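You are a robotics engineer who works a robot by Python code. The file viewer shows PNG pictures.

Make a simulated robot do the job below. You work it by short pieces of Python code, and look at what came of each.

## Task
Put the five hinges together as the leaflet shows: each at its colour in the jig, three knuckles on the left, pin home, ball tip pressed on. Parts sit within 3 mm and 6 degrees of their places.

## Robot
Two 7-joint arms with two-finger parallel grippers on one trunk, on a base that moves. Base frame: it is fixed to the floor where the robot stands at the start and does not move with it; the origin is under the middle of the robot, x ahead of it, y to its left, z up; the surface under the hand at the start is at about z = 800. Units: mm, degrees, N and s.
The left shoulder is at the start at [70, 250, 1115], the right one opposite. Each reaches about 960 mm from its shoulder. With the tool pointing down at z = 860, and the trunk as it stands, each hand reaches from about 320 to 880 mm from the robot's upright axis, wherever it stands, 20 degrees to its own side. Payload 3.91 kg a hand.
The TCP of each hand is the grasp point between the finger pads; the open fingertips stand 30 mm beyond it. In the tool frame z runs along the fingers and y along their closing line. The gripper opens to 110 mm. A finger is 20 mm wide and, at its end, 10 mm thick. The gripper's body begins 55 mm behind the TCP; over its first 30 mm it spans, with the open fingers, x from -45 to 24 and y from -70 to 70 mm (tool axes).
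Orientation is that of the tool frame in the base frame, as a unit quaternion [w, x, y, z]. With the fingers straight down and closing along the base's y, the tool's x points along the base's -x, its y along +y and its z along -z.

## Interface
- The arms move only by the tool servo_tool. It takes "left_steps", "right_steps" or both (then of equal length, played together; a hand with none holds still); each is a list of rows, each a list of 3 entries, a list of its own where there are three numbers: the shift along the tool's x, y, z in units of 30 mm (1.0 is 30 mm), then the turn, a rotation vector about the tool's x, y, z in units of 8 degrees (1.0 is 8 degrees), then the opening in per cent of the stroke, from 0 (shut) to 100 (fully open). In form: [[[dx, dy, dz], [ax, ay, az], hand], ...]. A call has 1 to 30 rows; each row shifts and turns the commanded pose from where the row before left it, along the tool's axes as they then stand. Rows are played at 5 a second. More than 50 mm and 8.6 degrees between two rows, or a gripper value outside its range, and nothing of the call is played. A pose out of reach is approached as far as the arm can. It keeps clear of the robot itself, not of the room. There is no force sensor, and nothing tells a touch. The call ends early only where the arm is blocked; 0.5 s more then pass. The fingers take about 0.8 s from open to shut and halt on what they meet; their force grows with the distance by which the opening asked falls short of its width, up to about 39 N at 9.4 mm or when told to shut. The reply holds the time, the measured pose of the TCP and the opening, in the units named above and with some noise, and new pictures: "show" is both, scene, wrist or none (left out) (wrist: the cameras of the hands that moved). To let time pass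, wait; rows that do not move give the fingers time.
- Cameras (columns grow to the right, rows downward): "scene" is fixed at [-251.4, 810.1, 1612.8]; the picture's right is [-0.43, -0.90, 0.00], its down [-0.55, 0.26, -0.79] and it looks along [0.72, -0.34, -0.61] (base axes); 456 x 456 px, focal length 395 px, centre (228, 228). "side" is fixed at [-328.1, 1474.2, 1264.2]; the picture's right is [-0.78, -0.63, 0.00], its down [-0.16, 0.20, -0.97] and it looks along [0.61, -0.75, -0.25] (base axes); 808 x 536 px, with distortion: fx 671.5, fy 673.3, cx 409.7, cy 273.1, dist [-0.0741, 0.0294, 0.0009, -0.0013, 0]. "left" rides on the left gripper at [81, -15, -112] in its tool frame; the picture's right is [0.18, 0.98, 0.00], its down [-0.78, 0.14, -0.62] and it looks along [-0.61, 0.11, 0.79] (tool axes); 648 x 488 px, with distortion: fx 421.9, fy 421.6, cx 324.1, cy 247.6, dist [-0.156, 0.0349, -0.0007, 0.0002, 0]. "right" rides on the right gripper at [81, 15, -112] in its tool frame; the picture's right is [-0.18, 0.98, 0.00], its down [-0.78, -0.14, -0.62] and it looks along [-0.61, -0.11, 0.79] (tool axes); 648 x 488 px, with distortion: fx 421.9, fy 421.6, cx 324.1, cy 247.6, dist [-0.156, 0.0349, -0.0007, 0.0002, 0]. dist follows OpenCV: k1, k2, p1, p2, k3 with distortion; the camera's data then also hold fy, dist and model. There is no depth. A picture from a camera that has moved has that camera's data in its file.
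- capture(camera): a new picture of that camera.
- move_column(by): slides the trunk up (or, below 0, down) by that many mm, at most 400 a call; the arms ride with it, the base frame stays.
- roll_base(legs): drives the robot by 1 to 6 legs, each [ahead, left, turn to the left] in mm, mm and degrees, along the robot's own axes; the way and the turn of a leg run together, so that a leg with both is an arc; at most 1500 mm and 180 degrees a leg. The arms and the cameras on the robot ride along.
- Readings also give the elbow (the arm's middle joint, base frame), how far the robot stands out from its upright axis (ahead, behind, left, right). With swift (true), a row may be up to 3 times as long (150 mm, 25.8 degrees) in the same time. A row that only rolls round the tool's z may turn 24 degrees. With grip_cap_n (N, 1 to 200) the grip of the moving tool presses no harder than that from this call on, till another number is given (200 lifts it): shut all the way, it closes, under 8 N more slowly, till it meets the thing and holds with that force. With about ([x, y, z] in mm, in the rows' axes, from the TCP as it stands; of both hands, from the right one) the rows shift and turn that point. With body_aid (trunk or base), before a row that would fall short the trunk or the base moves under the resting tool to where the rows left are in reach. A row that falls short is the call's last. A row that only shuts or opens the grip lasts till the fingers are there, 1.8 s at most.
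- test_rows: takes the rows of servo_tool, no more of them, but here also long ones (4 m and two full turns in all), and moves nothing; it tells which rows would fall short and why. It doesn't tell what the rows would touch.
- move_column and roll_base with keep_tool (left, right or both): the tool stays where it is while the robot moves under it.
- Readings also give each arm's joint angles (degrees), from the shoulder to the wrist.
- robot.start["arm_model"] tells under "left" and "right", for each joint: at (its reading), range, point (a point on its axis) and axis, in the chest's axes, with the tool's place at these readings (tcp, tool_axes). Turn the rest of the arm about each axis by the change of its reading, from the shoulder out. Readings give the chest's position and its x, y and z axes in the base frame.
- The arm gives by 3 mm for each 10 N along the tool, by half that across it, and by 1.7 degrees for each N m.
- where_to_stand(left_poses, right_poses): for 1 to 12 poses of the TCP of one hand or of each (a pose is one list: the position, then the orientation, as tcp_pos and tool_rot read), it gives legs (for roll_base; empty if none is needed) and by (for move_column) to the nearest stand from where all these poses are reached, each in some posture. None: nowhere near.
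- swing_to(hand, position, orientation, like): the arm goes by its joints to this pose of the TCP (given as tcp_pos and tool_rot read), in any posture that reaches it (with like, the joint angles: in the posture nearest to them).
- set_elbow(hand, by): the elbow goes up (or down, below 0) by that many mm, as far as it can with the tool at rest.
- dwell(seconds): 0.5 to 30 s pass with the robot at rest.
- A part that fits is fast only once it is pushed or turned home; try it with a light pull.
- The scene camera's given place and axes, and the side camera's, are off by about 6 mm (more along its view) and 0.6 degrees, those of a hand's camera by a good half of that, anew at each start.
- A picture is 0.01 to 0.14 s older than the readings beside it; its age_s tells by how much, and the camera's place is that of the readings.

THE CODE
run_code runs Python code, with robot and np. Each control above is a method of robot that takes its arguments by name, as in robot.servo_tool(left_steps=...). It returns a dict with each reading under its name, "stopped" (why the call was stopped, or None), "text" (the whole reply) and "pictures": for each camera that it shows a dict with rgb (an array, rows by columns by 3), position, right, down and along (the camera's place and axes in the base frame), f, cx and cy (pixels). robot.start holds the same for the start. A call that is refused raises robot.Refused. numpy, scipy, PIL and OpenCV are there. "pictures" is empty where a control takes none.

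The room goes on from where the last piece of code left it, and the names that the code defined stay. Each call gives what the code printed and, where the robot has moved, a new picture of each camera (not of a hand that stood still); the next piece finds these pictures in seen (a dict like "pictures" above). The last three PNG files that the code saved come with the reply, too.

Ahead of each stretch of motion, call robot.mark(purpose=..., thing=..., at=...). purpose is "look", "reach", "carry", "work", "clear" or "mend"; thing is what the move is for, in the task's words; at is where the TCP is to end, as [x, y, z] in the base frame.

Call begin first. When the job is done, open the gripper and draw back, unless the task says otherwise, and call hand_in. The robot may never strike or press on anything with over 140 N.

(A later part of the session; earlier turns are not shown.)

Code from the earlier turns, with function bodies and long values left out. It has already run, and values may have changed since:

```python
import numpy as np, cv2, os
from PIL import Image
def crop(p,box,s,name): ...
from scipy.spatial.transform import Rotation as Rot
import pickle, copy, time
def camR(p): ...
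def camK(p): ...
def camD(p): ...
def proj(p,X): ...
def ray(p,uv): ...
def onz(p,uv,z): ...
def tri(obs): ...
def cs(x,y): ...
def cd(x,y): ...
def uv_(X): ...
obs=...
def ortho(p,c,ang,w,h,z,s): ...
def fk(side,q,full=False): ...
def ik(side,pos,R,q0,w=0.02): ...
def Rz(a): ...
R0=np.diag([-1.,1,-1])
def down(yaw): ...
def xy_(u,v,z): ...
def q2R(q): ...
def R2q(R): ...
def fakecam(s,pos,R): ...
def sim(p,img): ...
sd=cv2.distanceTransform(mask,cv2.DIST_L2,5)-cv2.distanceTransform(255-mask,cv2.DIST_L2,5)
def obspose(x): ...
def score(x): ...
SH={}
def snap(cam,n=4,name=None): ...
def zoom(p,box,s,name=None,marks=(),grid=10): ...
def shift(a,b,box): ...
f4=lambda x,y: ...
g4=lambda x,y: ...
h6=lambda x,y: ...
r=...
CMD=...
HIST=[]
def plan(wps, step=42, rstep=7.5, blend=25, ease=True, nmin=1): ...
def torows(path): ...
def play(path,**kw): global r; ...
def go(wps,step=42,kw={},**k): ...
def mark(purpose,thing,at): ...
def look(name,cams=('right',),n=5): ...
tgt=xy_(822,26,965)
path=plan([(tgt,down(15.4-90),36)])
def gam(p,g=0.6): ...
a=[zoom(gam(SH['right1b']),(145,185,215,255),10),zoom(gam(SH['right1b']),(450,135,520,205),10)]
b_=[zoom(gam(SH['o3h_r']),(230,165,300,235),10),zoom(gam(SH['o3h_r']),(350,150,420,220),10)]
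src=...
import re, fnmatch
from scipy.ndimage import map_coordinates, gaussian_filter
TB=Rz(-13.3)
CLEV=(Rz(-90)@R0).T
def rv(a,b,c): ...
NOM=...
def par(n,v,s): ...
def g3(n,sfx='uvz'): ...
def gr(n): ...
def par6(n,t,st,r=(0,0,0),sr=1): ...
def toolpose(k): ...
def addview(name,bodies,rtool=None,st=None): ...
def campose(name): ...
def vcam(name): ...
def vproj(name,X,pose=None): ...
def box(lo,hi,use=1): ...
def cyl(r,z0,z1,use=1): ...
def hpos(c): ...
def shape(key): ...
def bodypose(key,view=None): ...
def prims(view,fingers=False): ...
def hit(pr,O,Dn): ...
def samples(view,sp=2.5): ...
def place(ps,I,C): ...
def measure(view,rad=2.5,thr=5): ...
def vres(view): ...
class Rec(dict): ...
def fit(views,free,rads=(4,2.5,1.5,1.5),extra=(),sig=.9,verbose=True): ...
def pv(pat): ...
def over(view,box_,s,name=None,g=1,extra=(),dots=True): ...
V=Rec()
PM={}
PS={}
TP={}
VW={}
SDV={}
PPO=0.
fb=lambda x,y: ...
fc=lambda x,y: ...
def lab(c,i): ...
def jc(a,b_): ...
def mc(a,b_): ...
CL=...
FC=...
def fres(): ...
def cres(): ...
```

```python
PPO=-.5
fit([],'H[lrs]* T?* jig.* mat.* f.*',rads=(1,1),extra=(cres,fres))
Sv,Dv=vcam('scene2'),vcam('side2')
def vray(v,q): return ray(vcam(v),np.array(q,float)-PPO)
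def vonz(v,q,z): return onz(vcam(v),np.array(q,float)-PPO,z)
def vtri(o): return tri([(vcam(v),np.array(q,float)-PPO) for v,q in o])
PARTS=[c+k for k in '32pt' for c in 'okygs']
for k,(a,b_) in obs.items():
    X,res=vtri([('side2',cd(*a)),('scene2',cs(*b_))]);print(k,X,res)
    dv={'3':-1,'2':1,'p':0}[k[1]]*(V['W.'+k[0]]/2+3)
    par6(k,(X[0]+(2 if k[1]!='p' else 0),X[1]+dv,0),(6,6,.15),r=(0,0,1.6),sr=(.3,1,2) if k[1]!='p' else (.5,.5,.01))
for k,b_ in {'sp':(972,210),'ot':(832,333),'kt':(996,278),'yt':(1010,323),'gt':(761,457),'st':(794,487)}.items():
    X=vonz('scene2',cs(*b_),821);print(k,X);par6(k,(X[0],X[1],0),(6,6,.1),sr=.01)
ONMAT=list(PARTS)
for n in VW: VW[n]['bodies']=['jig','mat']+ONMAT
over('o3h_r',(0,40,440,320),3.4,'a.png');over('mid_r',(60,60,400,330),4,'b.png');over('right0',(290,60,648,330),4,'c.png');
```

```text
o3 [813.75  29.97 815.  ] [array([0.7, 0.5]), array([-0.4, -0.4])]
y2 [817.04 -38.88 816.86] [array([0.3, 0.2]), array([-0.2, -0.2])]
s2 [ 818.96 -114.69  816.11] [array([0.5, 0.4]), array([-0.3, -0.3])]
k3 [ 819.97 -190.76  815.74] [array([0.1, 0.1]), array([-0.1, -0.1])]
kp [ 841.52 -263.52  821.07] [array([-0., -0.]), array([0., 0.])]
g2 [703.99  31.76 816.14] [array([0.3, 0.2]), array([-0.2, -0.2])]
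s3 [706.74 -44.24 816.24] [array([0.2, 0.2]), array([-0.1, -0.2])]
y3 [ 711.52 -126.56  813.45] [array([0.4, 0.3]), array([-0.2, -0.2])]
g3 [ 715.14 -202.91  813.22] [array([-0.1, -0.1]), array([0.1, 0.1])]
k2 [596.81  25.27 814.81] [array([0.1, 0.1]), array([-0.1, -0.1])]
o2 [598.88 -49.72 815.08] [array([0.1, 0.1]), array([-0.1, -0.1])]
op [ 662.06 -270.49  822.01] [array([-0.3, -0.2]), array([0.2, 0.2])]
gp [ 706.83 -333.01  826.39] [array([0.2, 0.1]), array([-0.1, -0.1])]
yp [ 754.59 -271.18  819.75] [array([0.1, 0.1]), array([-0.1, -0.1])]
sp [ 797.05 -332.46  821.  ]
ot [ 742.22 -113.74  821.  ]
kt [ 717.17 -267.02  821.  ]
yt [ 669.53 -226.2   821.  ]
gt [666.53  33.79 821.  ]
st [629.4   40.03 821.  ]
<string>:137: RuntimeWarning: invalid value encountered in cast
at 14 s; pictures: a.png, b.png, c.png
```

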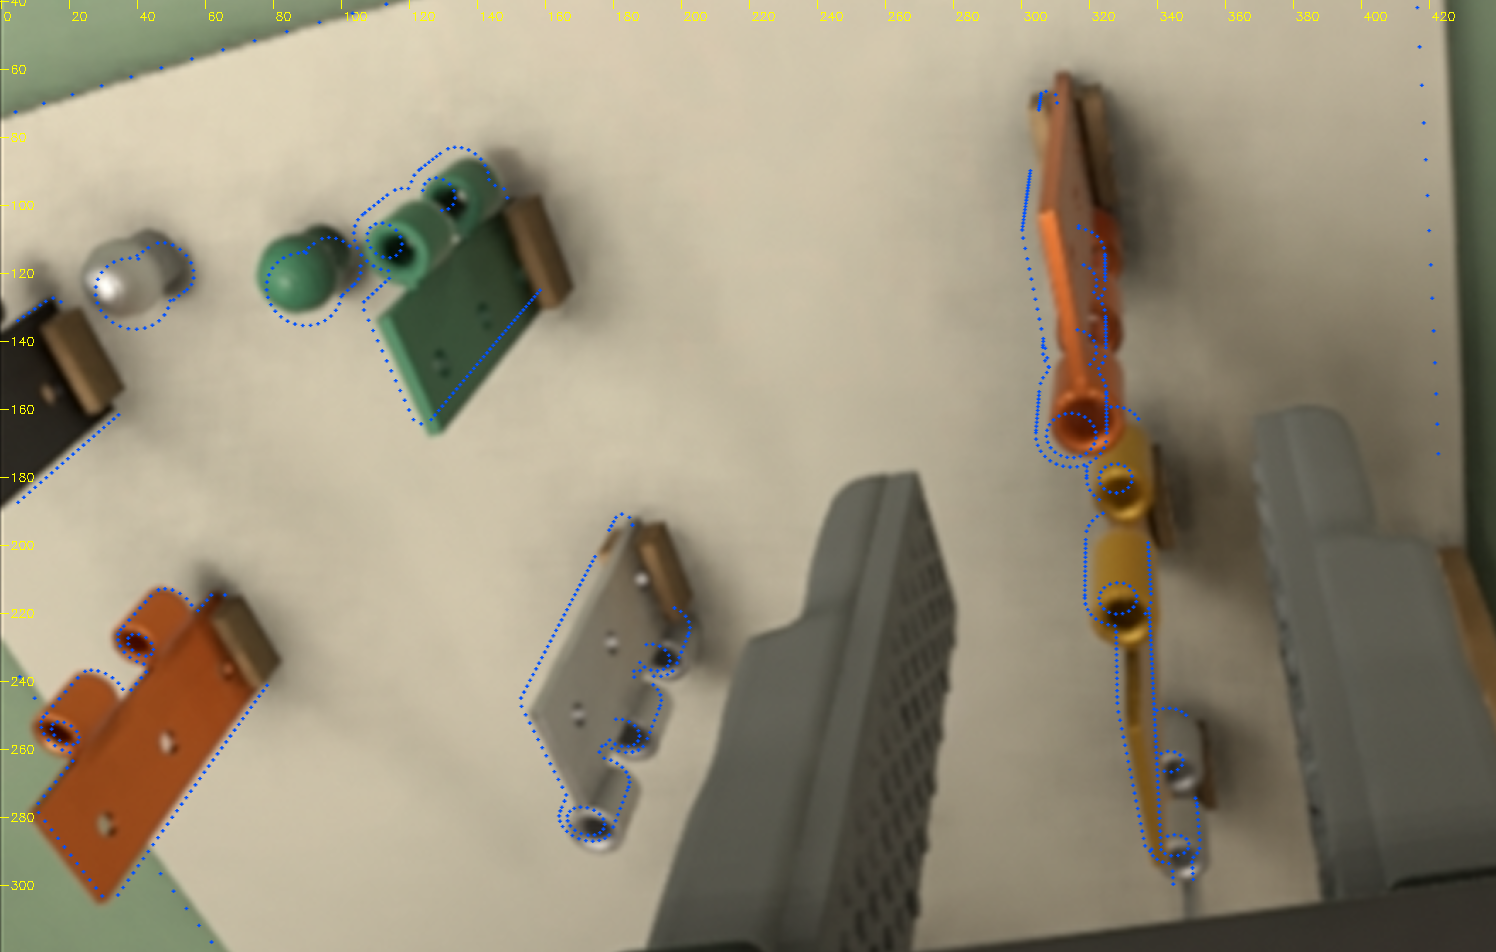

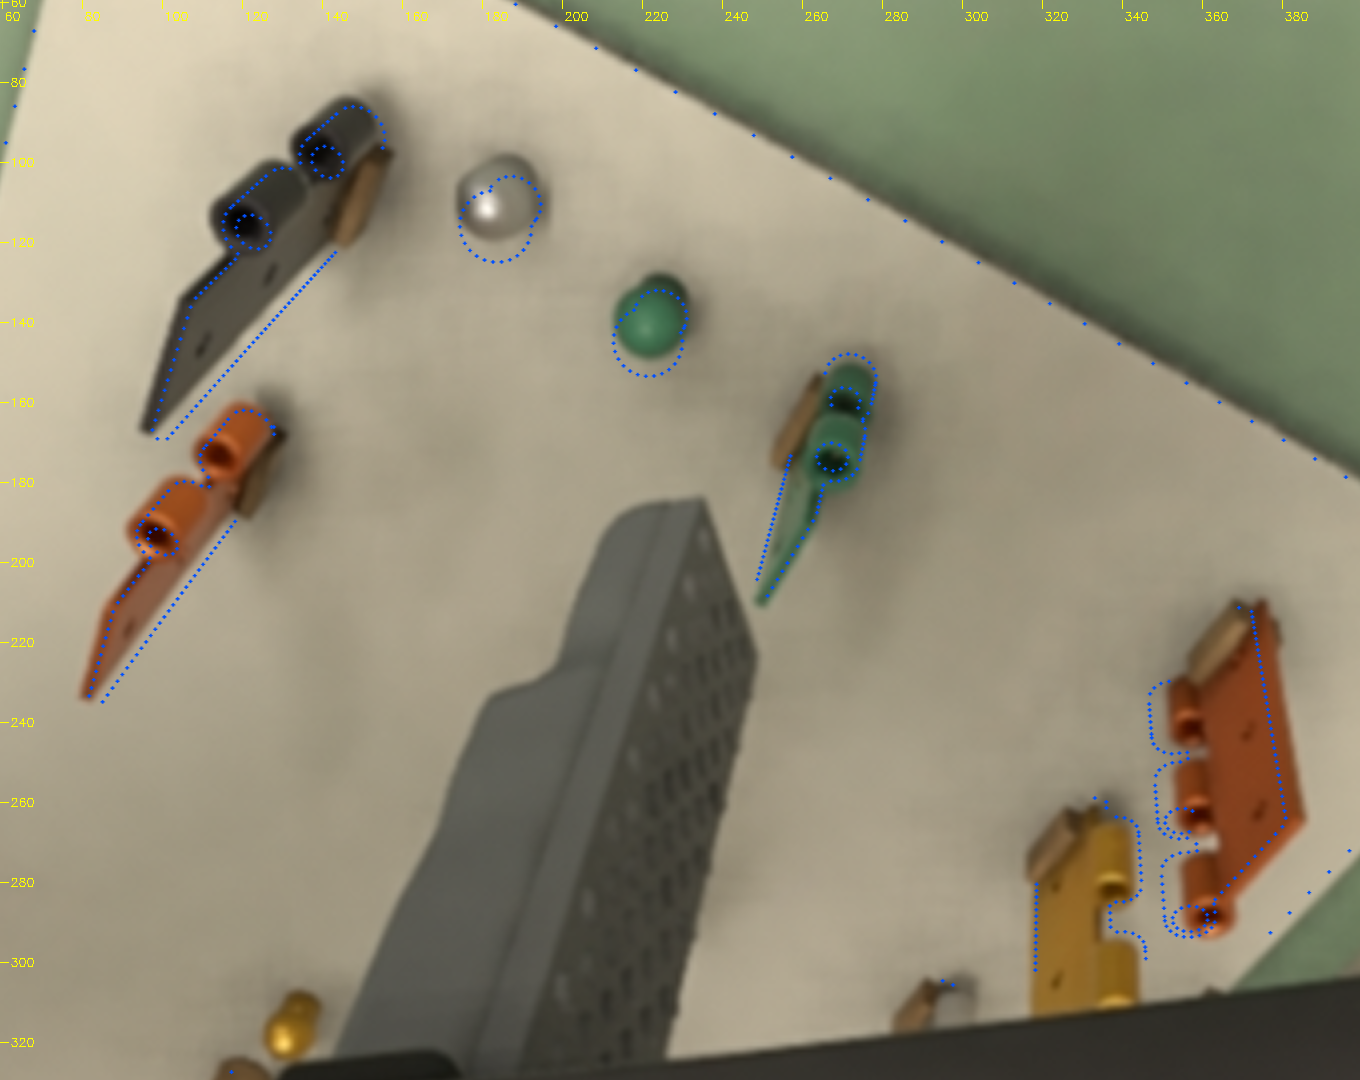

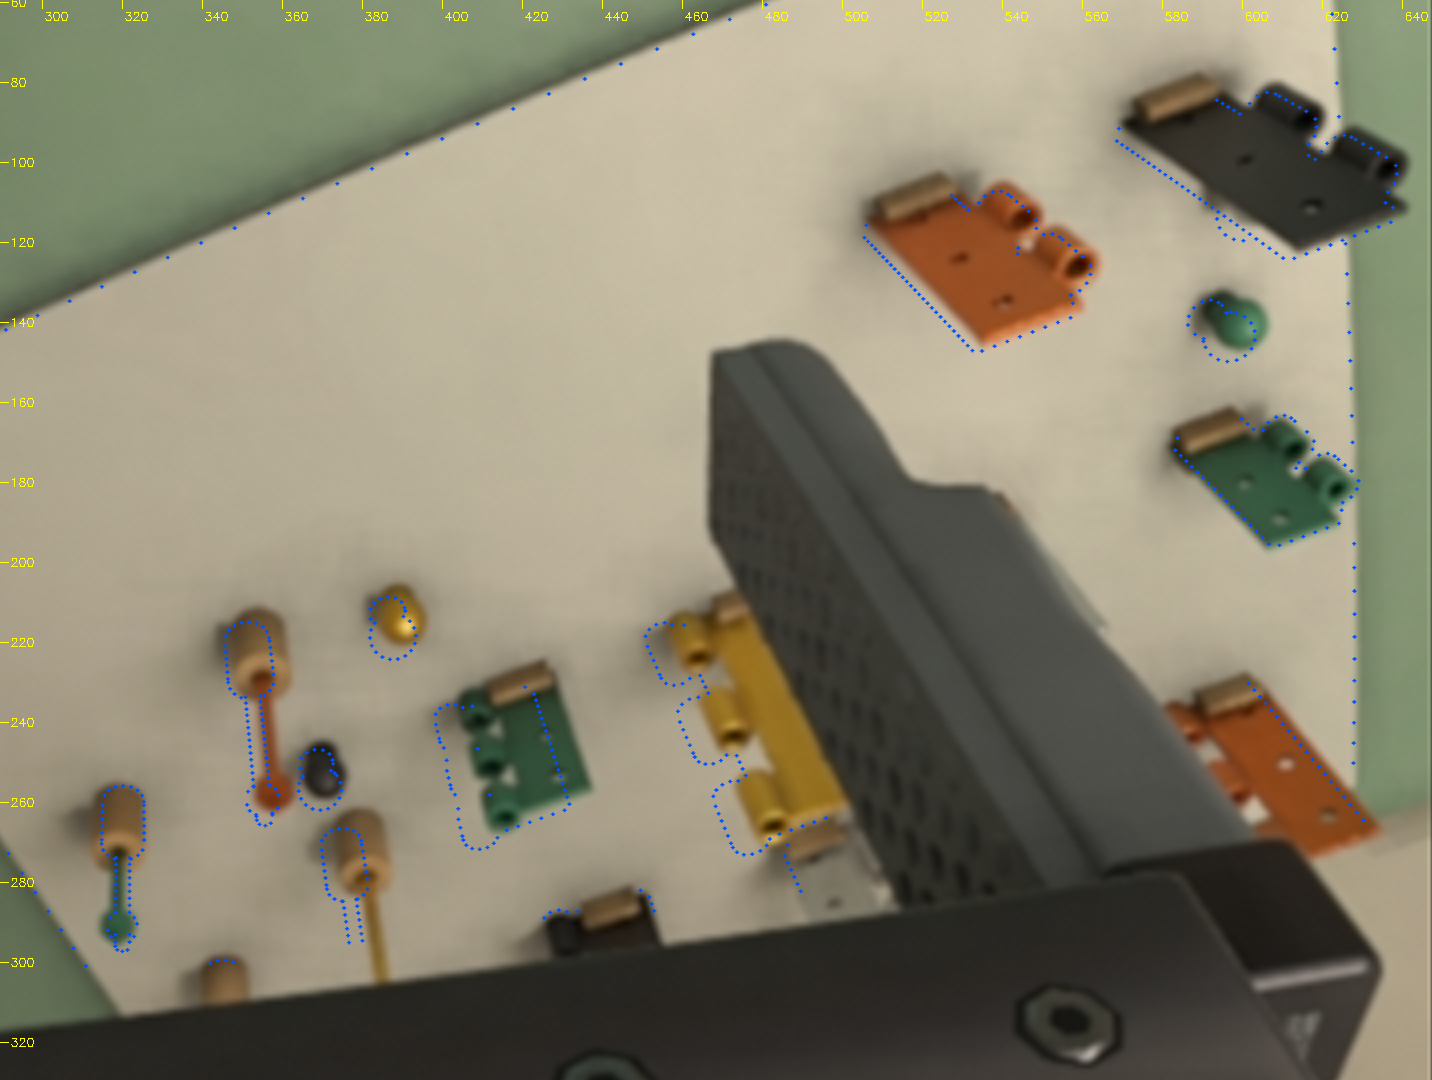

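```python
import warnings;warnings.filterwarnings('ignore')
fr=lambda x,y:(290+(x+.5)/4-.5,60+(y+.5)/4-.5)
mz=V['mat.z']
def setuv(k,X): 
    for a,x in zip('uv',X): V[k+'.'+a]=PM[k+'.'+a]=float(x)
for k,v,q,z in [('y3','right0',fr(772,826),100),('g3','right0',fr(503,818),60),('yt','right0',fr(402,620),14),('kt','right0',fr(324,775),14),('gt','o3h_r',(87,120.5),14),('op','right0',fr(262,678),22),('gp','right0',fr(119,850),22),('yp','right0',fr(365,875),22),
  ('o3','o3h_r',(319,163),78),('y2','o3h_r',(330,221),80),('g2','o3h_r',(116.5,113),48),('s3','o3h_r',(175,283),68),('o2','o3h_r',(16,255),62),('s2','o3h_r',(347.5,292),54),('k2','mid_r',(120,115),70),('st','mid_r',(184,109),14)]:
    X=vonz(v,q,mz+z);print(k,X[:2]-g3(k)[:2],end=' ');setuv(k,X)
V['p.rhold']=8;V['p.hhold']=24
VW['side0']['hide']=[(400,0,808,222)];VW['side2']['hide']=[(455,300,808,536),(430,0,808,215)];VW['scene2']['hide']=[(190,335,330,456),(235,80,290,218)]
views=['left0','left1b','left2','right0','right1b','mid_r','o3h_r','side0','scene2','o3h_l']
t0=time.time()
fit(views,'H[lrs]* T?* jig.* mat.* f.* ??.u ??.v ?[23].rz',rads=(4,3),extra=(fres,))
fit(views,'*',rads=(2.5,2,1.5,1.5),extra=(fres,));print(time.time()-t0)
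pv('H[lrs]*');pv('jig.* mat.* f.*');pv('H.* W.* T rk gap r0 rb? p.* t.*')
for k in PARTS: pv(k+'.[uvz] '+k+'.r?')
over('o3h_r',(0,40,440,320),3.4,'a.png');over('left2',(225,15,648,260),3.6,'b.png');over('right0',(290,60,648,330),4,'c.png');
```

```text
y3 [-2.52  6.51] g3 [-3.87  8.3 ] yt [-4.51  4.58] kt [-4.69  3.22] gt [-0.18  2.97] op [0.66 3.48] gp [ 2.1  -2.14] yp [-2.25  7.15] o3 [2.6  2.27] y2 [ 0.49 -3.35] g2 [ 1.94 -1.83] s3 [ 1.55 -1.96] o2 [-2.03  0.48] s2 [ 1.42 -3.89] k2 [-2.32  0.72] st [-2.    5.71] left0:582/587 0.20 left1b:183/186 0.14 left2:1131/1149 0.15 right0:689/697 0.29 right1b:1096/1120 0.20 mid_r:655/657 0.22 o3h_r:898/918 0.33 side0:948/980 0.27 scene2:626/638 0.25 o3h_l:1127/1136 0.14
left0:543/581 0.14 left1b:176/187 0.14 left2:1123/1151 0.13 right0:686/704 0.14 right1b:1083/1133 0.13 mid_r:642/657 0.12 o3h_r:884/927 0.16 side0:922/987 0.21 scene2:621/650 0.18 o3h_l:1116/1138 0.12
98.52483105659485
Hleft.u -1.79(0.73)  Hleft.ru -0.06(0.07)  Hleft.v -0.04(0.57)  Hleft.rv -0.04(0.07)  Hleft.z -1.40(0.59)  Hleft.rz -0.25(0.05)  Hright.u 1.69(0.30)  Hright.ru -0.07(0.05)  Hright.v 0.54(0.19)  Hright.rv -0.11(0.07)  Hright.z -0.00(0.46)  Hright.rz 0.04(0.05)  Hside.u 3.40(1.74)  Hside.ru 0.01(0.05)  Hside.v -1.61(2.45)  Hside.rv -0.16(0.11)  Hside.z 0.69(2.06)  Hside.rz -0.23(0.05)  Hscene.u 5.43(2.79)  Hscene.ru 0.19(0.11)  Hscene.v -8.14(1.80)  Hscene.rv -0.09(0.19)  Hscene.z -2.12(3.52)  Hscene.rz -0.05(0.08)
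jig.u 536.62(0.49)  jig.ru -0.00(0.03)  jig.v 450.67(0.37)  jig.rv -0.01(0.03)  jig.z 822.11(0.58)  jig.rz 0.32(0.05)  jig.u0 -115.03(0.20)  jig.u1 34.22(0.13)  jig.v0 -179.02(0.33)  jig.v1 169.26(0.30)  jig.d 74.88(0.11)  jig.vo -109.90(0.23)  jig.vy 109.95(0.22)  jig.vg -55.09(0.20)  jig.vs 54.90(0.16)  jig.hw 6.73(0.04)  jig.g 6.14(0.08)  jig.lu 21.89(0.10)  jig.lw 6.99(0.05)  jig.ll 24.99(0.07)  jig.vk 0.00(0.00)  jig.lz 0.60(0.07)  jig.hg 10.74(0.09)  jig.Lg 32.33(0.47)  jig.Rg 43.94(0.30)  jig.hs 12.77(0.08)  jig.Ls 34.28(0.22)  jig.Rs 46.02(0.23)  jig.ho 14.68(0.11)  jig.Lo 36.03(0.28)  jig.Ro 47.88(0.26)  jig.hk 16.63(0.10)  jig.Lk 38.26(0.26)  jig.Rk 49.93(0.24)  jig.hy 18.57(0.09)  jig.Ly 40.09(0.30)  jig.Ry 52.01(0.29)  mat.u 526.24(0.40)  mat.ru 0.01(0.03)  mat.v 74.00(0.37)  mat.rv 0.01(0.03)  mat.z 808.49(0.59)  mat.rz 1.71(0.06)  mat.l 459.70(0.66)  mat.w 360.01(0.45)  f.x 9.61(0.07)  f.z 30.04(0.29)  f.dw 0.98(0.12)
H.g 59.86(0.31)  W.g 27.70(0.15)  H.s 69.83(0.36)  W.s 29.92(0.28)  H.o 80.10(0.24)  W.o 31.72(0.14)  H.k 90.05(0.37)  W.k 33.31(0.19)  H.y 100.06(0.59)  W.y 35.73(0.48)  T 2.34(0.11)  rk 5.41(0.05)  gap 1.88(0.19)  r0 6.47(0.12)  rb2 2.89(0.09)  rb3 2.94(0.12)  p.dl -1.48(0.81)  p.r 2.22(0.16)  p.cone 4.00(1.50)  p.rh 5.16(0.34)  p.hh 2.82(1.00)  p.rs 1.45(0.79)  p.hs 5.62(1.08)  p.rhold 8.92(0.21)  p.hhold 24.82(0.77)  t.rn 5.41(0.13)  t.hn 9.00(1.50)  t.zb 12.99(0.28)  t.rb 7.53(0.08)
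o3.u 818.45(0.47)  o3.ru 0.04(0.17)  o3.v 13.77(0.45)  o3.rv -0.10(0.13)  o3.z 0.04(0.14)  o3.rz 1.97(0.21)
k3.u 825.25(0.99)  k3.ru -0.01(0.29)  k3.v -211.85(0.92)  k3.rv -0.32(0.70)  k3.z 0.00(0.15)  k3.rz 1.46(1.39)
y3.u 712.98(0.70)  y3.ru 0.03(0.24)  y3.v -141.25(0.56)  y3.rv 0.14(0.49)  y3.z 0.01(0.15)  y3.rz 1.77(0.99)
g3.u 715.10(0.80)  g3.ru 0.02(0.27)  g3.v -212.29(0.58)  g3.rv -0.52(0.71)  g3.z -0.01(0.15)  g3.rz 1.73(1.40)
s3.u 710.49(0.46)  s3.ru -0.05(0.23)  s3.v -63.50(0.50)  s3.rv -0.20(0.25)  s3.z 0.02(0.14)  s3.rz 1.60(0.43)
o2.u 599.32(0.42)  o2.ru -0.00(0.18)  o2.v -30.17(0.43)  o2.rv -0.02(0.19)  o2.z 0.05(0.13)  o2.rz 1.45(0.31)
k2.u 597.01(0.39)  k2.ru 0.05(0.16)  k2.v 45.59(0.40)  k2.rv -0.05(0.13)  k2.z 0.05(0.14)  k2.rz 1.66(0.22)
y2.u 819.41(0.50)  y2.ru -0.06(0.26)  y2.v -21.97(0.53)  y2.rv -0.02(0.18)  y2.z -0.01(0.15)  y2.rz 1.66(0.26)
g2.u 706.91(0.43)  g2.ru -0.06(0.20)  g2.v 46.06(0.39)  g2.rv -0.06(0.25)  g2.z 0.04(0.14)  g2.rz 2.18(0.37)
s2.u 821.76(0.67)  s2.ru 0.01(0.29)  s2.v -99.77(0.67)  s2.rv 0.05(0.60)  s2.z -0.01(0.15)  s2.rz 1.36(1.28)
op.u 661.88(0.64)  op.ru -0.04(0.32)  op.v -267.54(0.65)  op.rv -0.09(0.40)  op.z 0.01(0.15)  op.rz 1.60(0.01)
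kp.u 842.08(1.67)  kp.ru -0.03(0.49)  kp.v -263.21(2.42)  kp.rv -0.01(0.48)  kp.z -0.00(0.15)  kp.rz 1.60(0.01)
yp.u 752.14(0.85)  yp.ru -0.02(0.41)  yp.v -264.72(0.68)  yp.rv 0.04(0.47)  yp.z 0.00(0.15)  yp.rz 1.60(0.01)
gp.u 708.98(0.78)  gp.ru -0.05(0.40)  gp.v -336.30(0.77)  gp.rv -0.05(0.45)  gp.z -0.00(0.15)  gp.rz 1.60(0.01)
sp.u 798.91(1.13)  sp.ru 0.00(0.01)  sp.v -333.30(1.33)  sp.rv -0.00(0.01)  sp.z 0.00(0.10)  sp.rz -0.00(0.01)
ot.u 740.20(1.17)  ot.ru -0.00(0.01)  ot.v -112.08(2.16)  ot.rv 0.00(0.01)  ot.z -0.00(0.10)  ot.rz 0.00(0.01)
kt.u 715.07(0.84)  kt.ru -0.00(0.01)  kt.v -265.15(0.74)  kt.rv -0.00(0.01)  kt.z -0.00(0.10)  kt.rz 0.00(0.01)
yt.u 667.32(0.59)  yt.ru -0.00(0.01)  yt.v -222.70(0.64)  yt.rv -0.00(0.01)  yt.z -0.00(0.10)  yt.rz 0.00(0.01)
gt.u 665.15(0.39)  gt.ru -0.00(0.01)  gt.v 36.56(0.38)  gt.rv -0.00(0.01)  gt.z 0.01(0.10)  gt.rz 0.00(0.01)
st.u 627.03(0.39)  st.ru 0.00(0.01)  st.v 43.13(0.38)  st.rv -0.00(0.01)  st.z 0.00(0.10)  st.rz -0.00(0.01)
at 14 s; pictures: a.png, b.png, c.png
```

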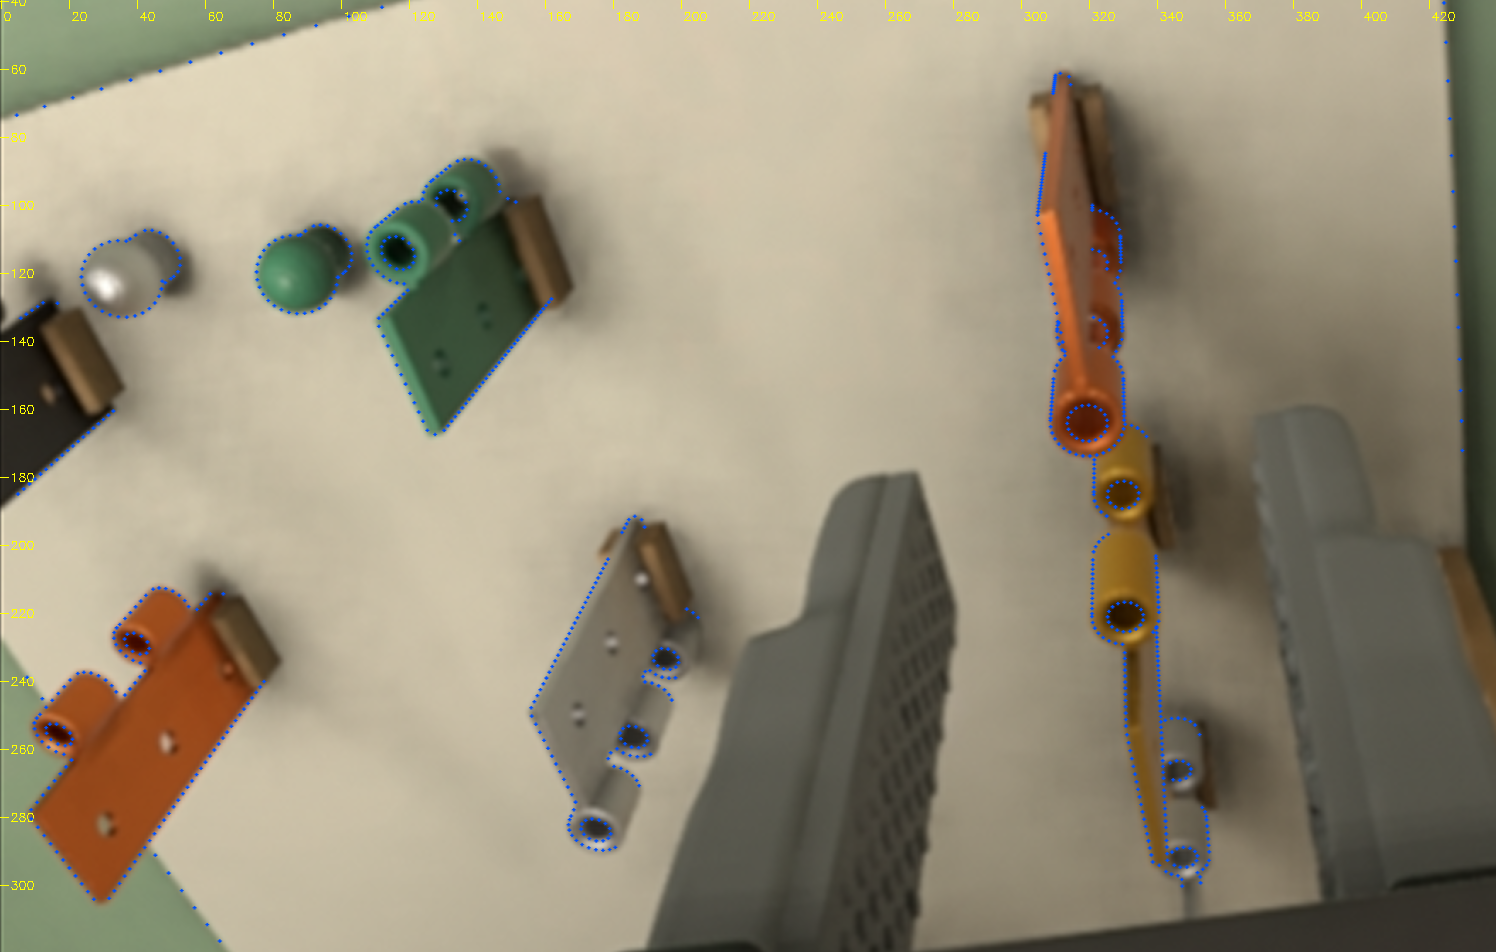

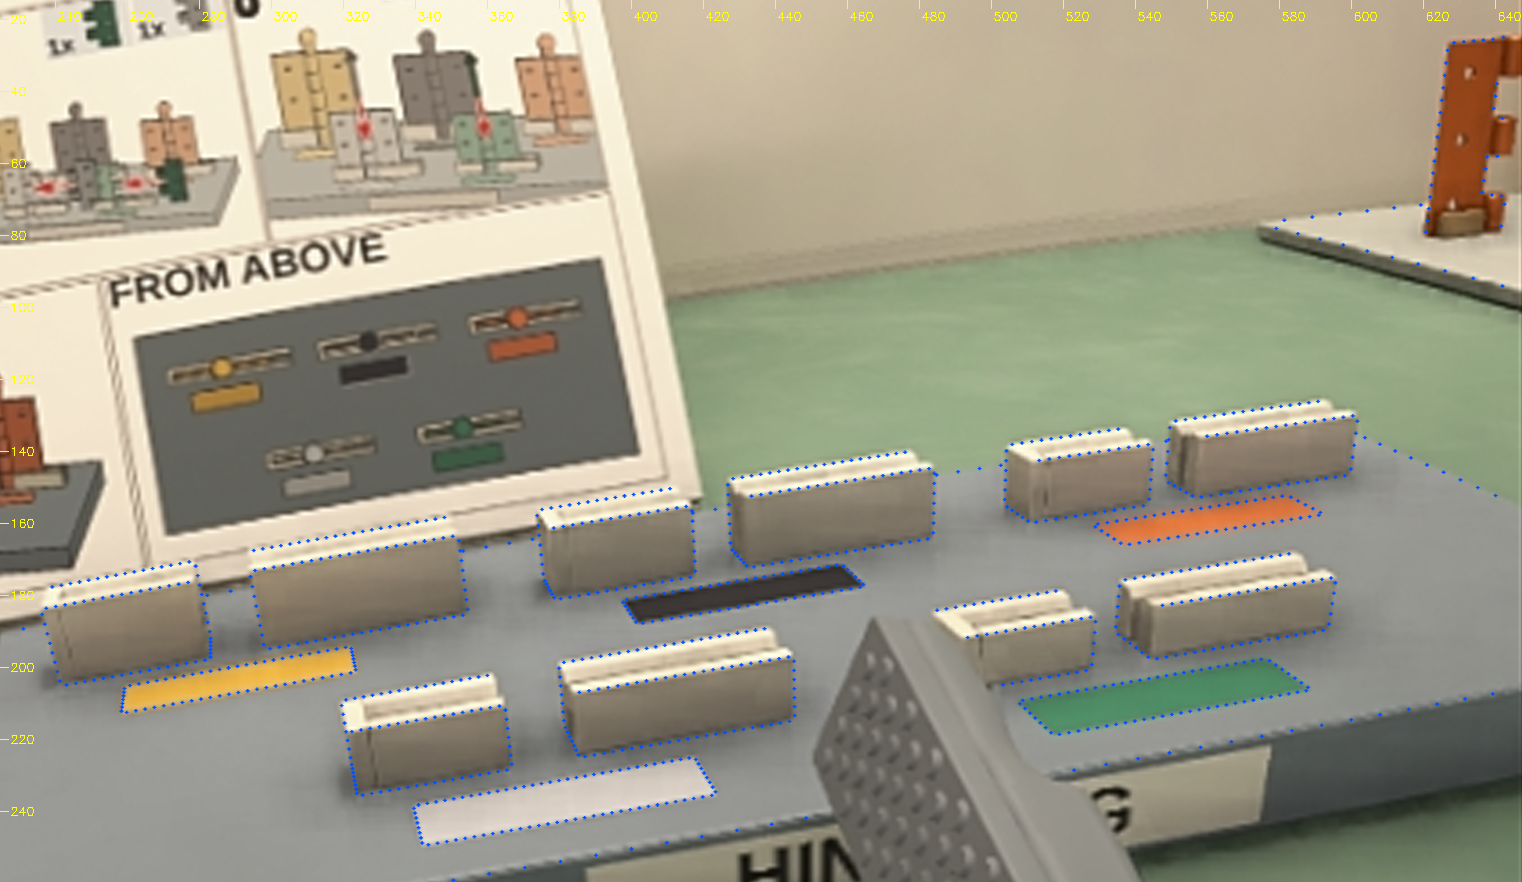

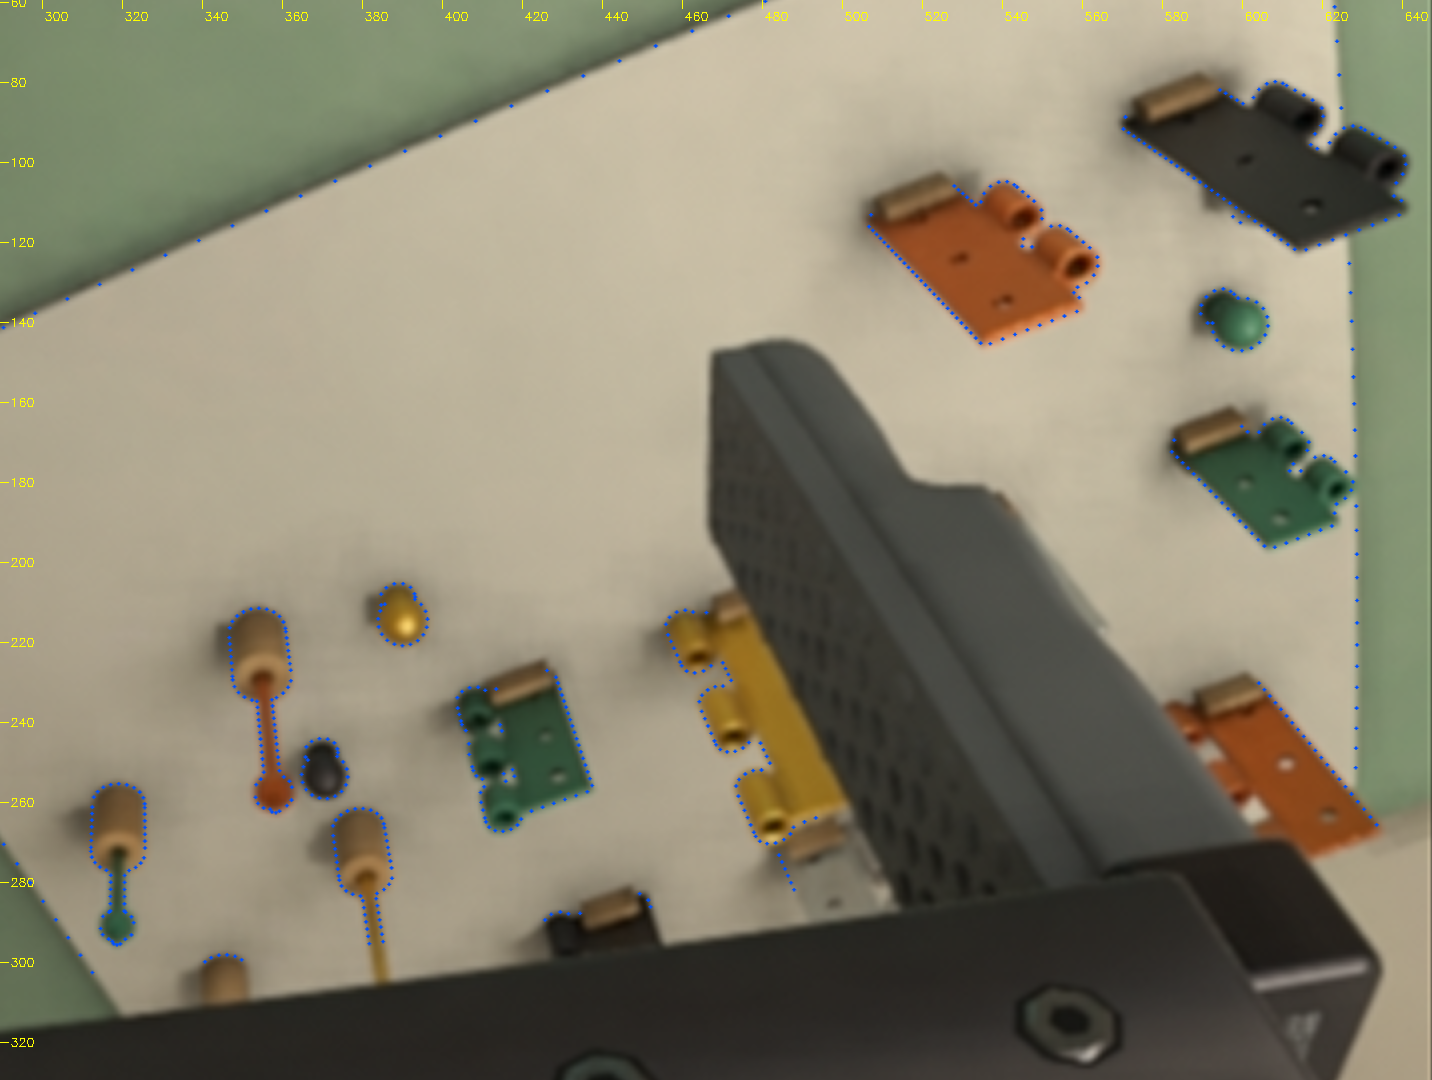

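```python
def save(): pickle.dump(dict(V=dict(V),PM=PM,PS=PS,SH=SH,TP=TP,CMD=CMD,HIST=[{k:v for k,v in h.items() if k!='r'} for h in HIST]),open('state.pkl','wb'))
for c,H in zip('gsoky',(60,70,80,90,100)): par('H.'+c,H,.1)
save()
def offs(view):
    p,R=toolpose(view);cp,cR=SH[view]['cmd'];return TB@cp-p,(TB@cR)@R.T
def tocmd(p,R,off): return TB.T@(np.asarray(p,float)+off[0]),TB.T@off[1]@R
def poff(view): o=offs(view);print(view,'cmd-actual',o[0],Rot.from_matrix(o[1]).as_rotvec(degrees=True))
poff('mid_r');poff('o3h_r')
def grasp_pose(k,depth=20):
    t,R=bodypose(k);c=k[0];s=1 if k[1]=='3' else -1
    F=Rz(V[k+'.rz']);bb=s*max(18.8,(V['W.'+c]+7.5)/2)
    return t+R@[0,bb,V['H.'+c]-depth+30],F@CLEV.T
def inhand_err(k,view):
    p,R=toolpose(view);gp,gR=grasp_pose(k,DEPTH[k[0]]);print('tool - wanted',p-gp,Rot.from_matrix(R@gR.T).as_rotvec(degrees=True))
DEPTH=dict(o=20,k=20,y=20,g=16,s=17)
gp,gR=grasp_pose('o3');cp,cR=tocmd(gp,gR,offs('o3h_r'))
mark('reach','orange three-knuckle leaf',cp)
go([(cp+[0,0,26],cR,24,25),(cp,cR,24,18)]);look('o3g',('right','left'))
addview('o3g_r',['mat']+ONMAT)
fit(['o3g_r'],'To3g_r.*',rads=(4,2.5,1.5));poff('o3g_r');inhand_err('o3','o3g_r');pv('To3g_r.*')
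over('o3g_r',(0,60,460,330),3.2,'a.png');
```

```text
mid_r cmd-actual [ 0.2   0.35 -1.95] [ 0.2  -0.09 -0.26]
o3h_r cmd-actual [ 0.12  0.64 -1.65] [-0.26 -0.16 -0.23]
t 15.9 rows 5 cmd [817.74  33.95 896.89] read-cmd [-0.29 -0.81  1.21] rot [0.19 0.25 0.33] w 24.8 stopped None
o3g_r:630/661 0.20
o3g_r cmd-actual [ 0.52  0.73 -1.28] [-0.16 -0.18 -0.21]
tool - wanted [-0.41 -0.09 -0.37] [-0.1   0.03 -0.02]
To3g_r.u -0.12(0.05)  To3g_r.ru -0.02(0.06)  To3g_r.v -0.21(0.09)  To3g_r.rv -0.02(0.03)  To3g_r.z 0.46(0.10)  To3g_r.rz -0.01(0.03)
at 16 s; pictures: scene, right, side, a.png
```

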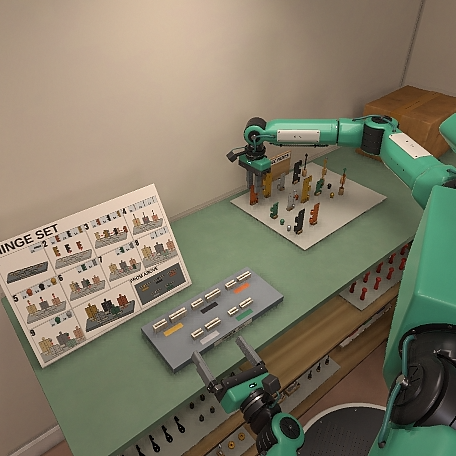

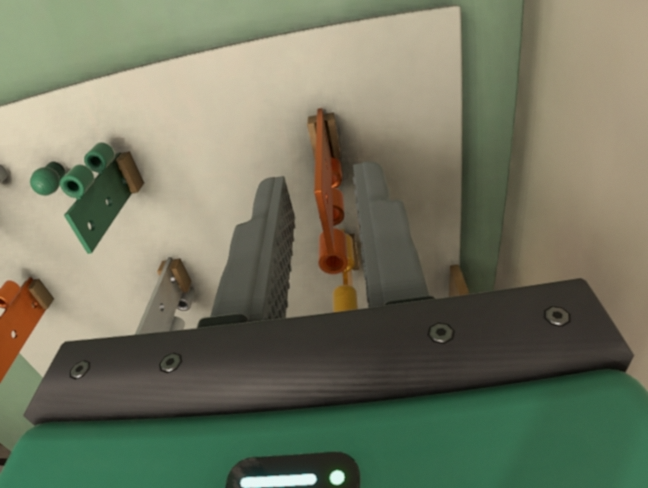

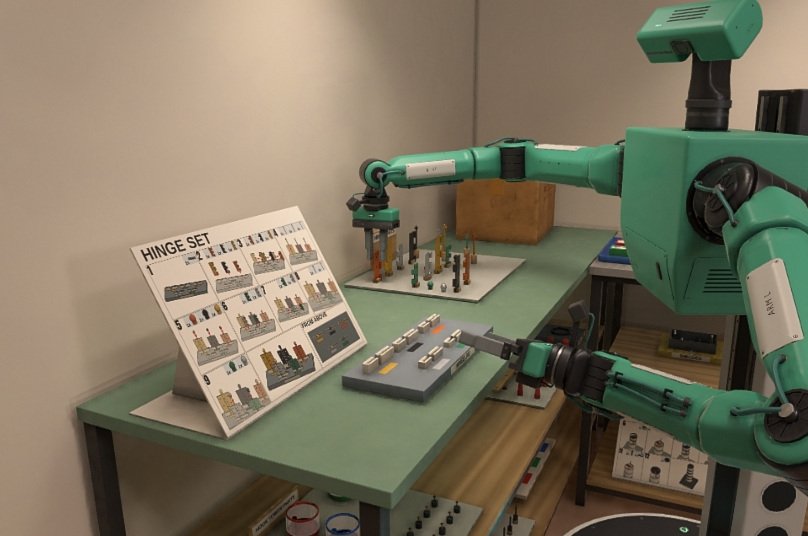

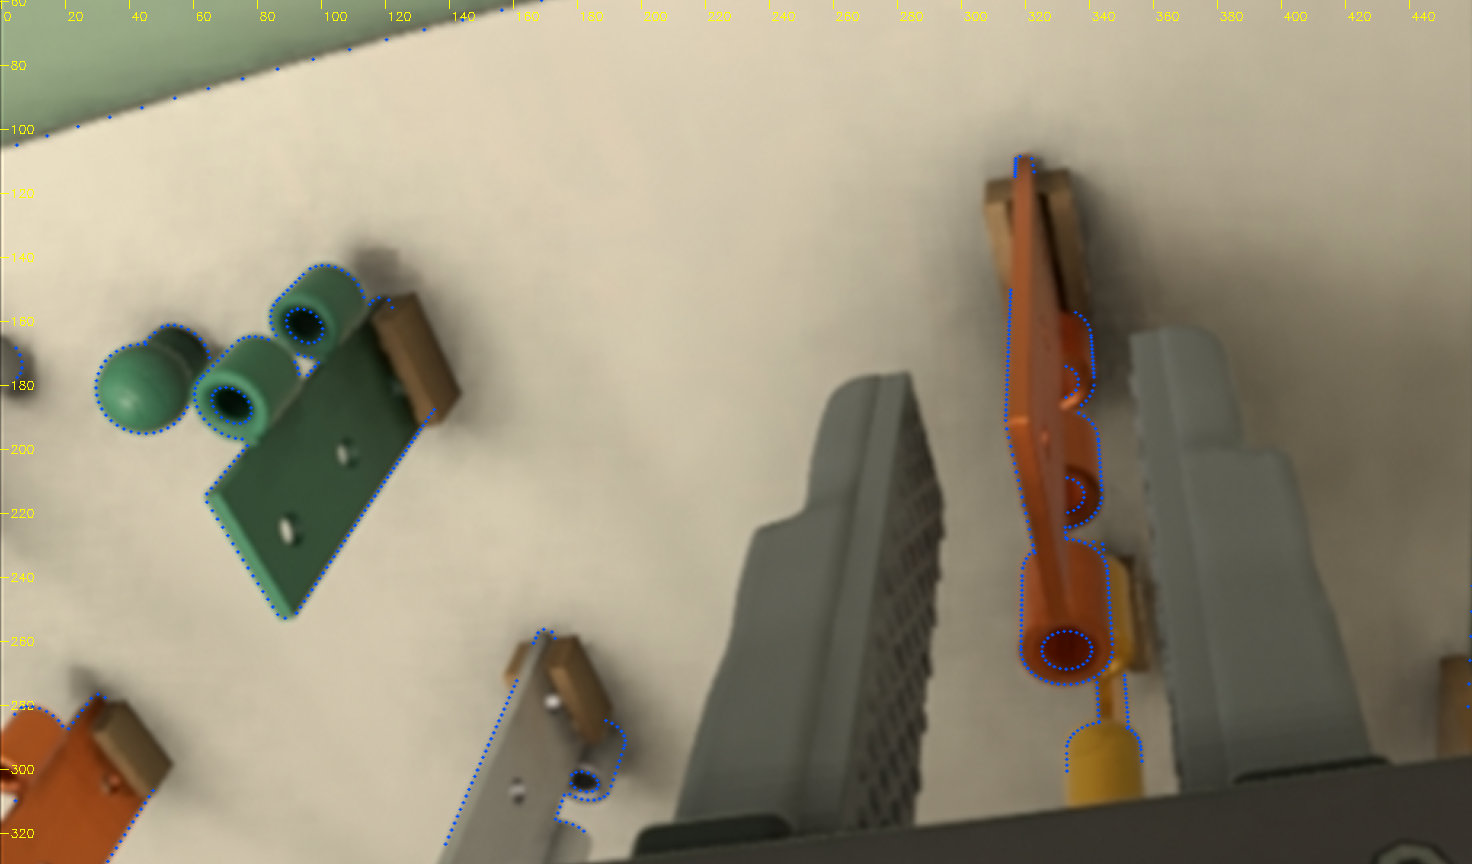

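```python
def grip(w,d=None,**kw):
    path=[]
    if d is not None: path.append((CMD['p']+TB.T@np.array(d,float),CMD['R'],CMD['g']))
    path.append(((path[-1][0] if path else CMD['p']),CMD['R'],w/1.1))
    return play(path,**kw)
def sethand(k,view):
    t,R=bodypose(k);p,Rt=toolpose(view);F=Rt@CLEV;d=F.T@(t-p);a=Rot.from_matrix(F.T@R).as_rotvec(degrees=True)
    par6(k+'h',(0,d[1],d[2]),(1.,.5,.4),r=(a[0],0,0),sr=(.5,.7,.7));return d,a
grip(0,(.4,0,0));look('o3c',('right',))
addview('o3c_r',['mat']+[k for k in ONMAT if k!='o3'])
fit(['o3c_r'],'To3c_r.*',rads=(4,2.5,1.5));poff('o3c_r');inhand_err('o3','o3c_r');print(sethand('o3','o3c_r'))
VW['o3c_r']['bodies'].append('o3h')
over('o3c_r',(250,90,410,320),5.5,'a.png',g=.7);
```

```text
t 16.6 rows 2 cmd [818.14  33.95 896.89] read-cmd [ 1.   -0.18  2.11] rot [0.12 0.33 0.24] w 1.6 stopped None
o3c_r:374/388 0.19
o3c_r cmd-actual [-0.22  0.56 -1.34] [-0.15 -0.27 -0.17]
tool - wanted [ 0.73  0.08 -0.32] [-0.11  0.11 -0.06]
(array([ -0.38, -19.43, -89.73]), array([ 0.15, -0.21,  0.06]))
at 17 s; pictures: scene, right, side, a.png
```

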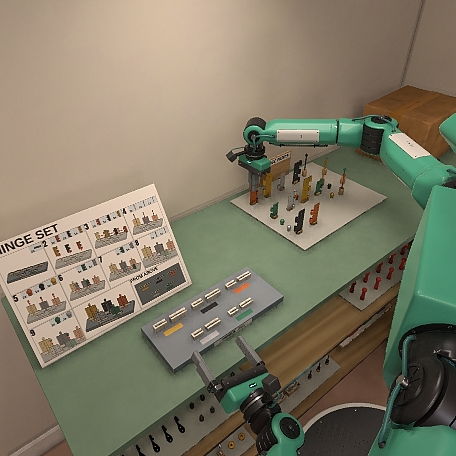

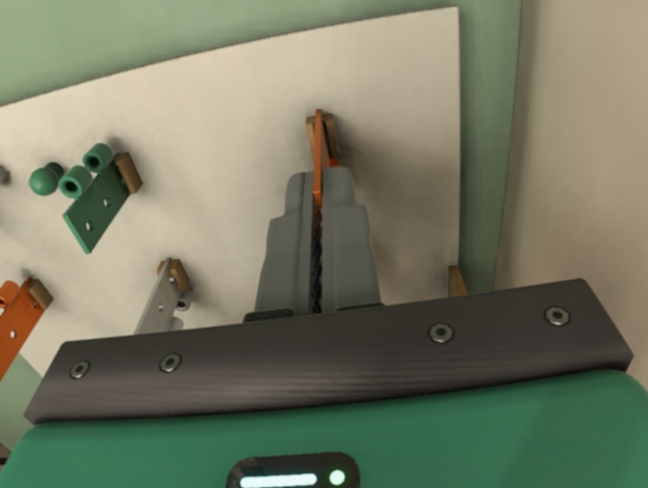

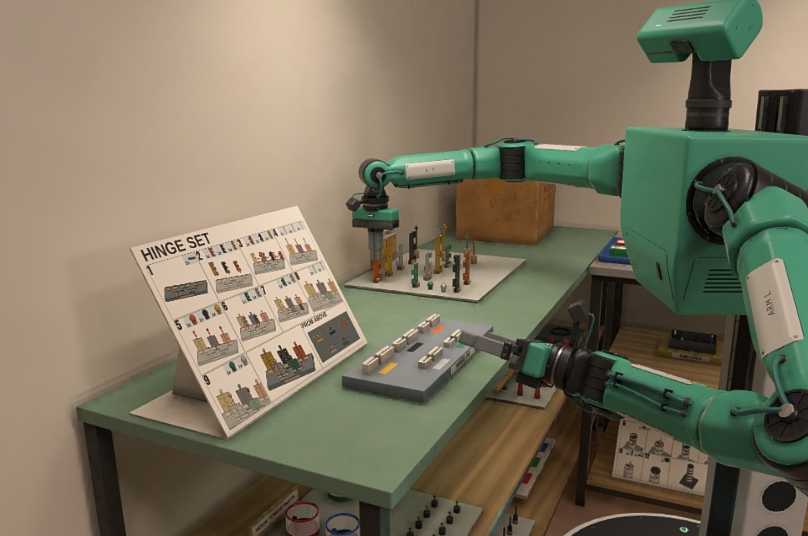

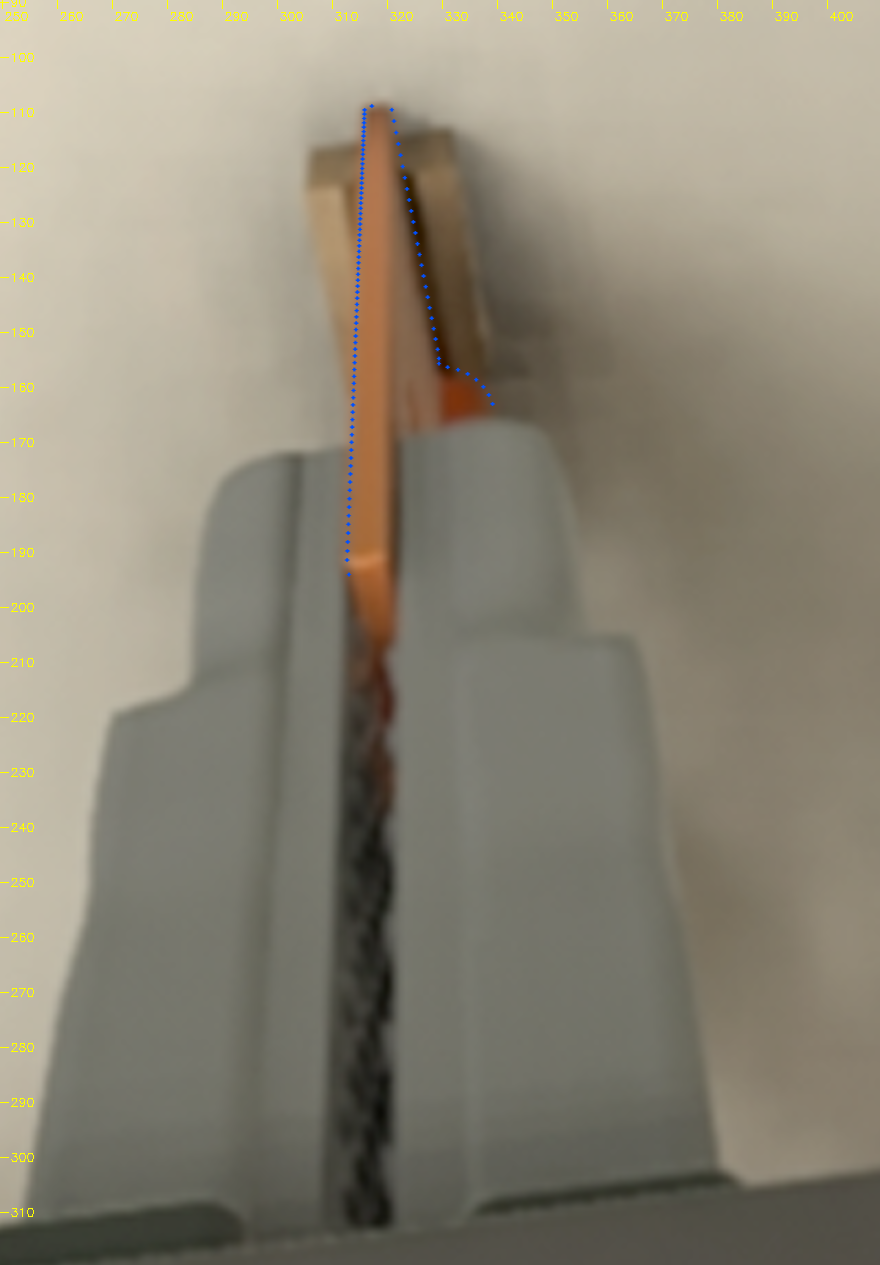

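```python
def jigpose(c,d=(0,0,0)): return g3('jig')+gr('jig')@(hpos(c)+np.array(d,float)),Rz(V['jig.rz'])
def tool_for(kh,t,R,rot=True):
    F=R@gr(kh).T if rot else R
    return t-F@g3(kh),F@CLEV.T
ONMAT.remove('o3');INJIG=[]
off=offs('o3c_r')
cp,cR=tocmd(*tool_for('o3h',*jigpose('o',(0,-.3,V['jig.ho']+7))),off)
mark('carry','orange three-knuckle leaf',cp-[0,0,21.7])
p0=CMD['p'].copy()
go([(p0+[0,0,20],None,None,14),(p0+[0,0,45],None,None,25),(cp+[0,0,18],cR,None,42),(cp,cR,None,14)]);look('o3p',('right','left','side'))
addview('o3p_r',['jig','o3h']);addview('o3p_l',['jig','o3h'],rtool='o3p_r')
fit(['o3p_r','o3p_l'],'To3p_?.*',rads=(4,));fit(['o3p_r','o3p_l'],'To3p_?.* o3h.*',rads=(3,2,1.5));poff('o3p_r');pv('o3h.*')
def rel(key,view,c):
    t,R=bodypose(key,view);t0,R0_=jigpose(c);d=R0_.T@(t-t0);a=Rot.from_matrix(R0_.T@R).as_rotvec(degrees=True);print(key,'from its place',d,'tilt/turn',a);return d,a
rel('o3h','o3p_r','o')
over('o3p_r',(230,40,420,240),6,'a.png');over('o3p_l',(470,0,630,175),7,'b.png');
```

```text
t 20.1 rows 15 cmd [536.9  360.69 932.14] read-cmd [-2.78 -0.81  3.56] rot [-0.06 -0.01  0.2 ] w 1.7 stopped None
o3p_r:674/707 0.30 o3p_l:1173/1199 0.15
o3p_r:655/707 0.21 o3p_l:1168/1201 0.14
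o3p_r cmd-actual [ 3.    0.56 -3.51] [ 0.11 -0.01 -0.23]
o3h.u 0.20(0.25)  o3h.ru 0.11(0.22)  o3h.v -19.19(0.19)  o3h.rv -0.05(0.13)  o3h.z -89.38(0.21)  o3h.rz 0.03(0.45)
o3h from its place [-2.58 -0.45 24.3 ] tilt/turn [-0.3  -0.31  0.09]
at 20 s; pictures: scene, right, side, a.png, b.png
```

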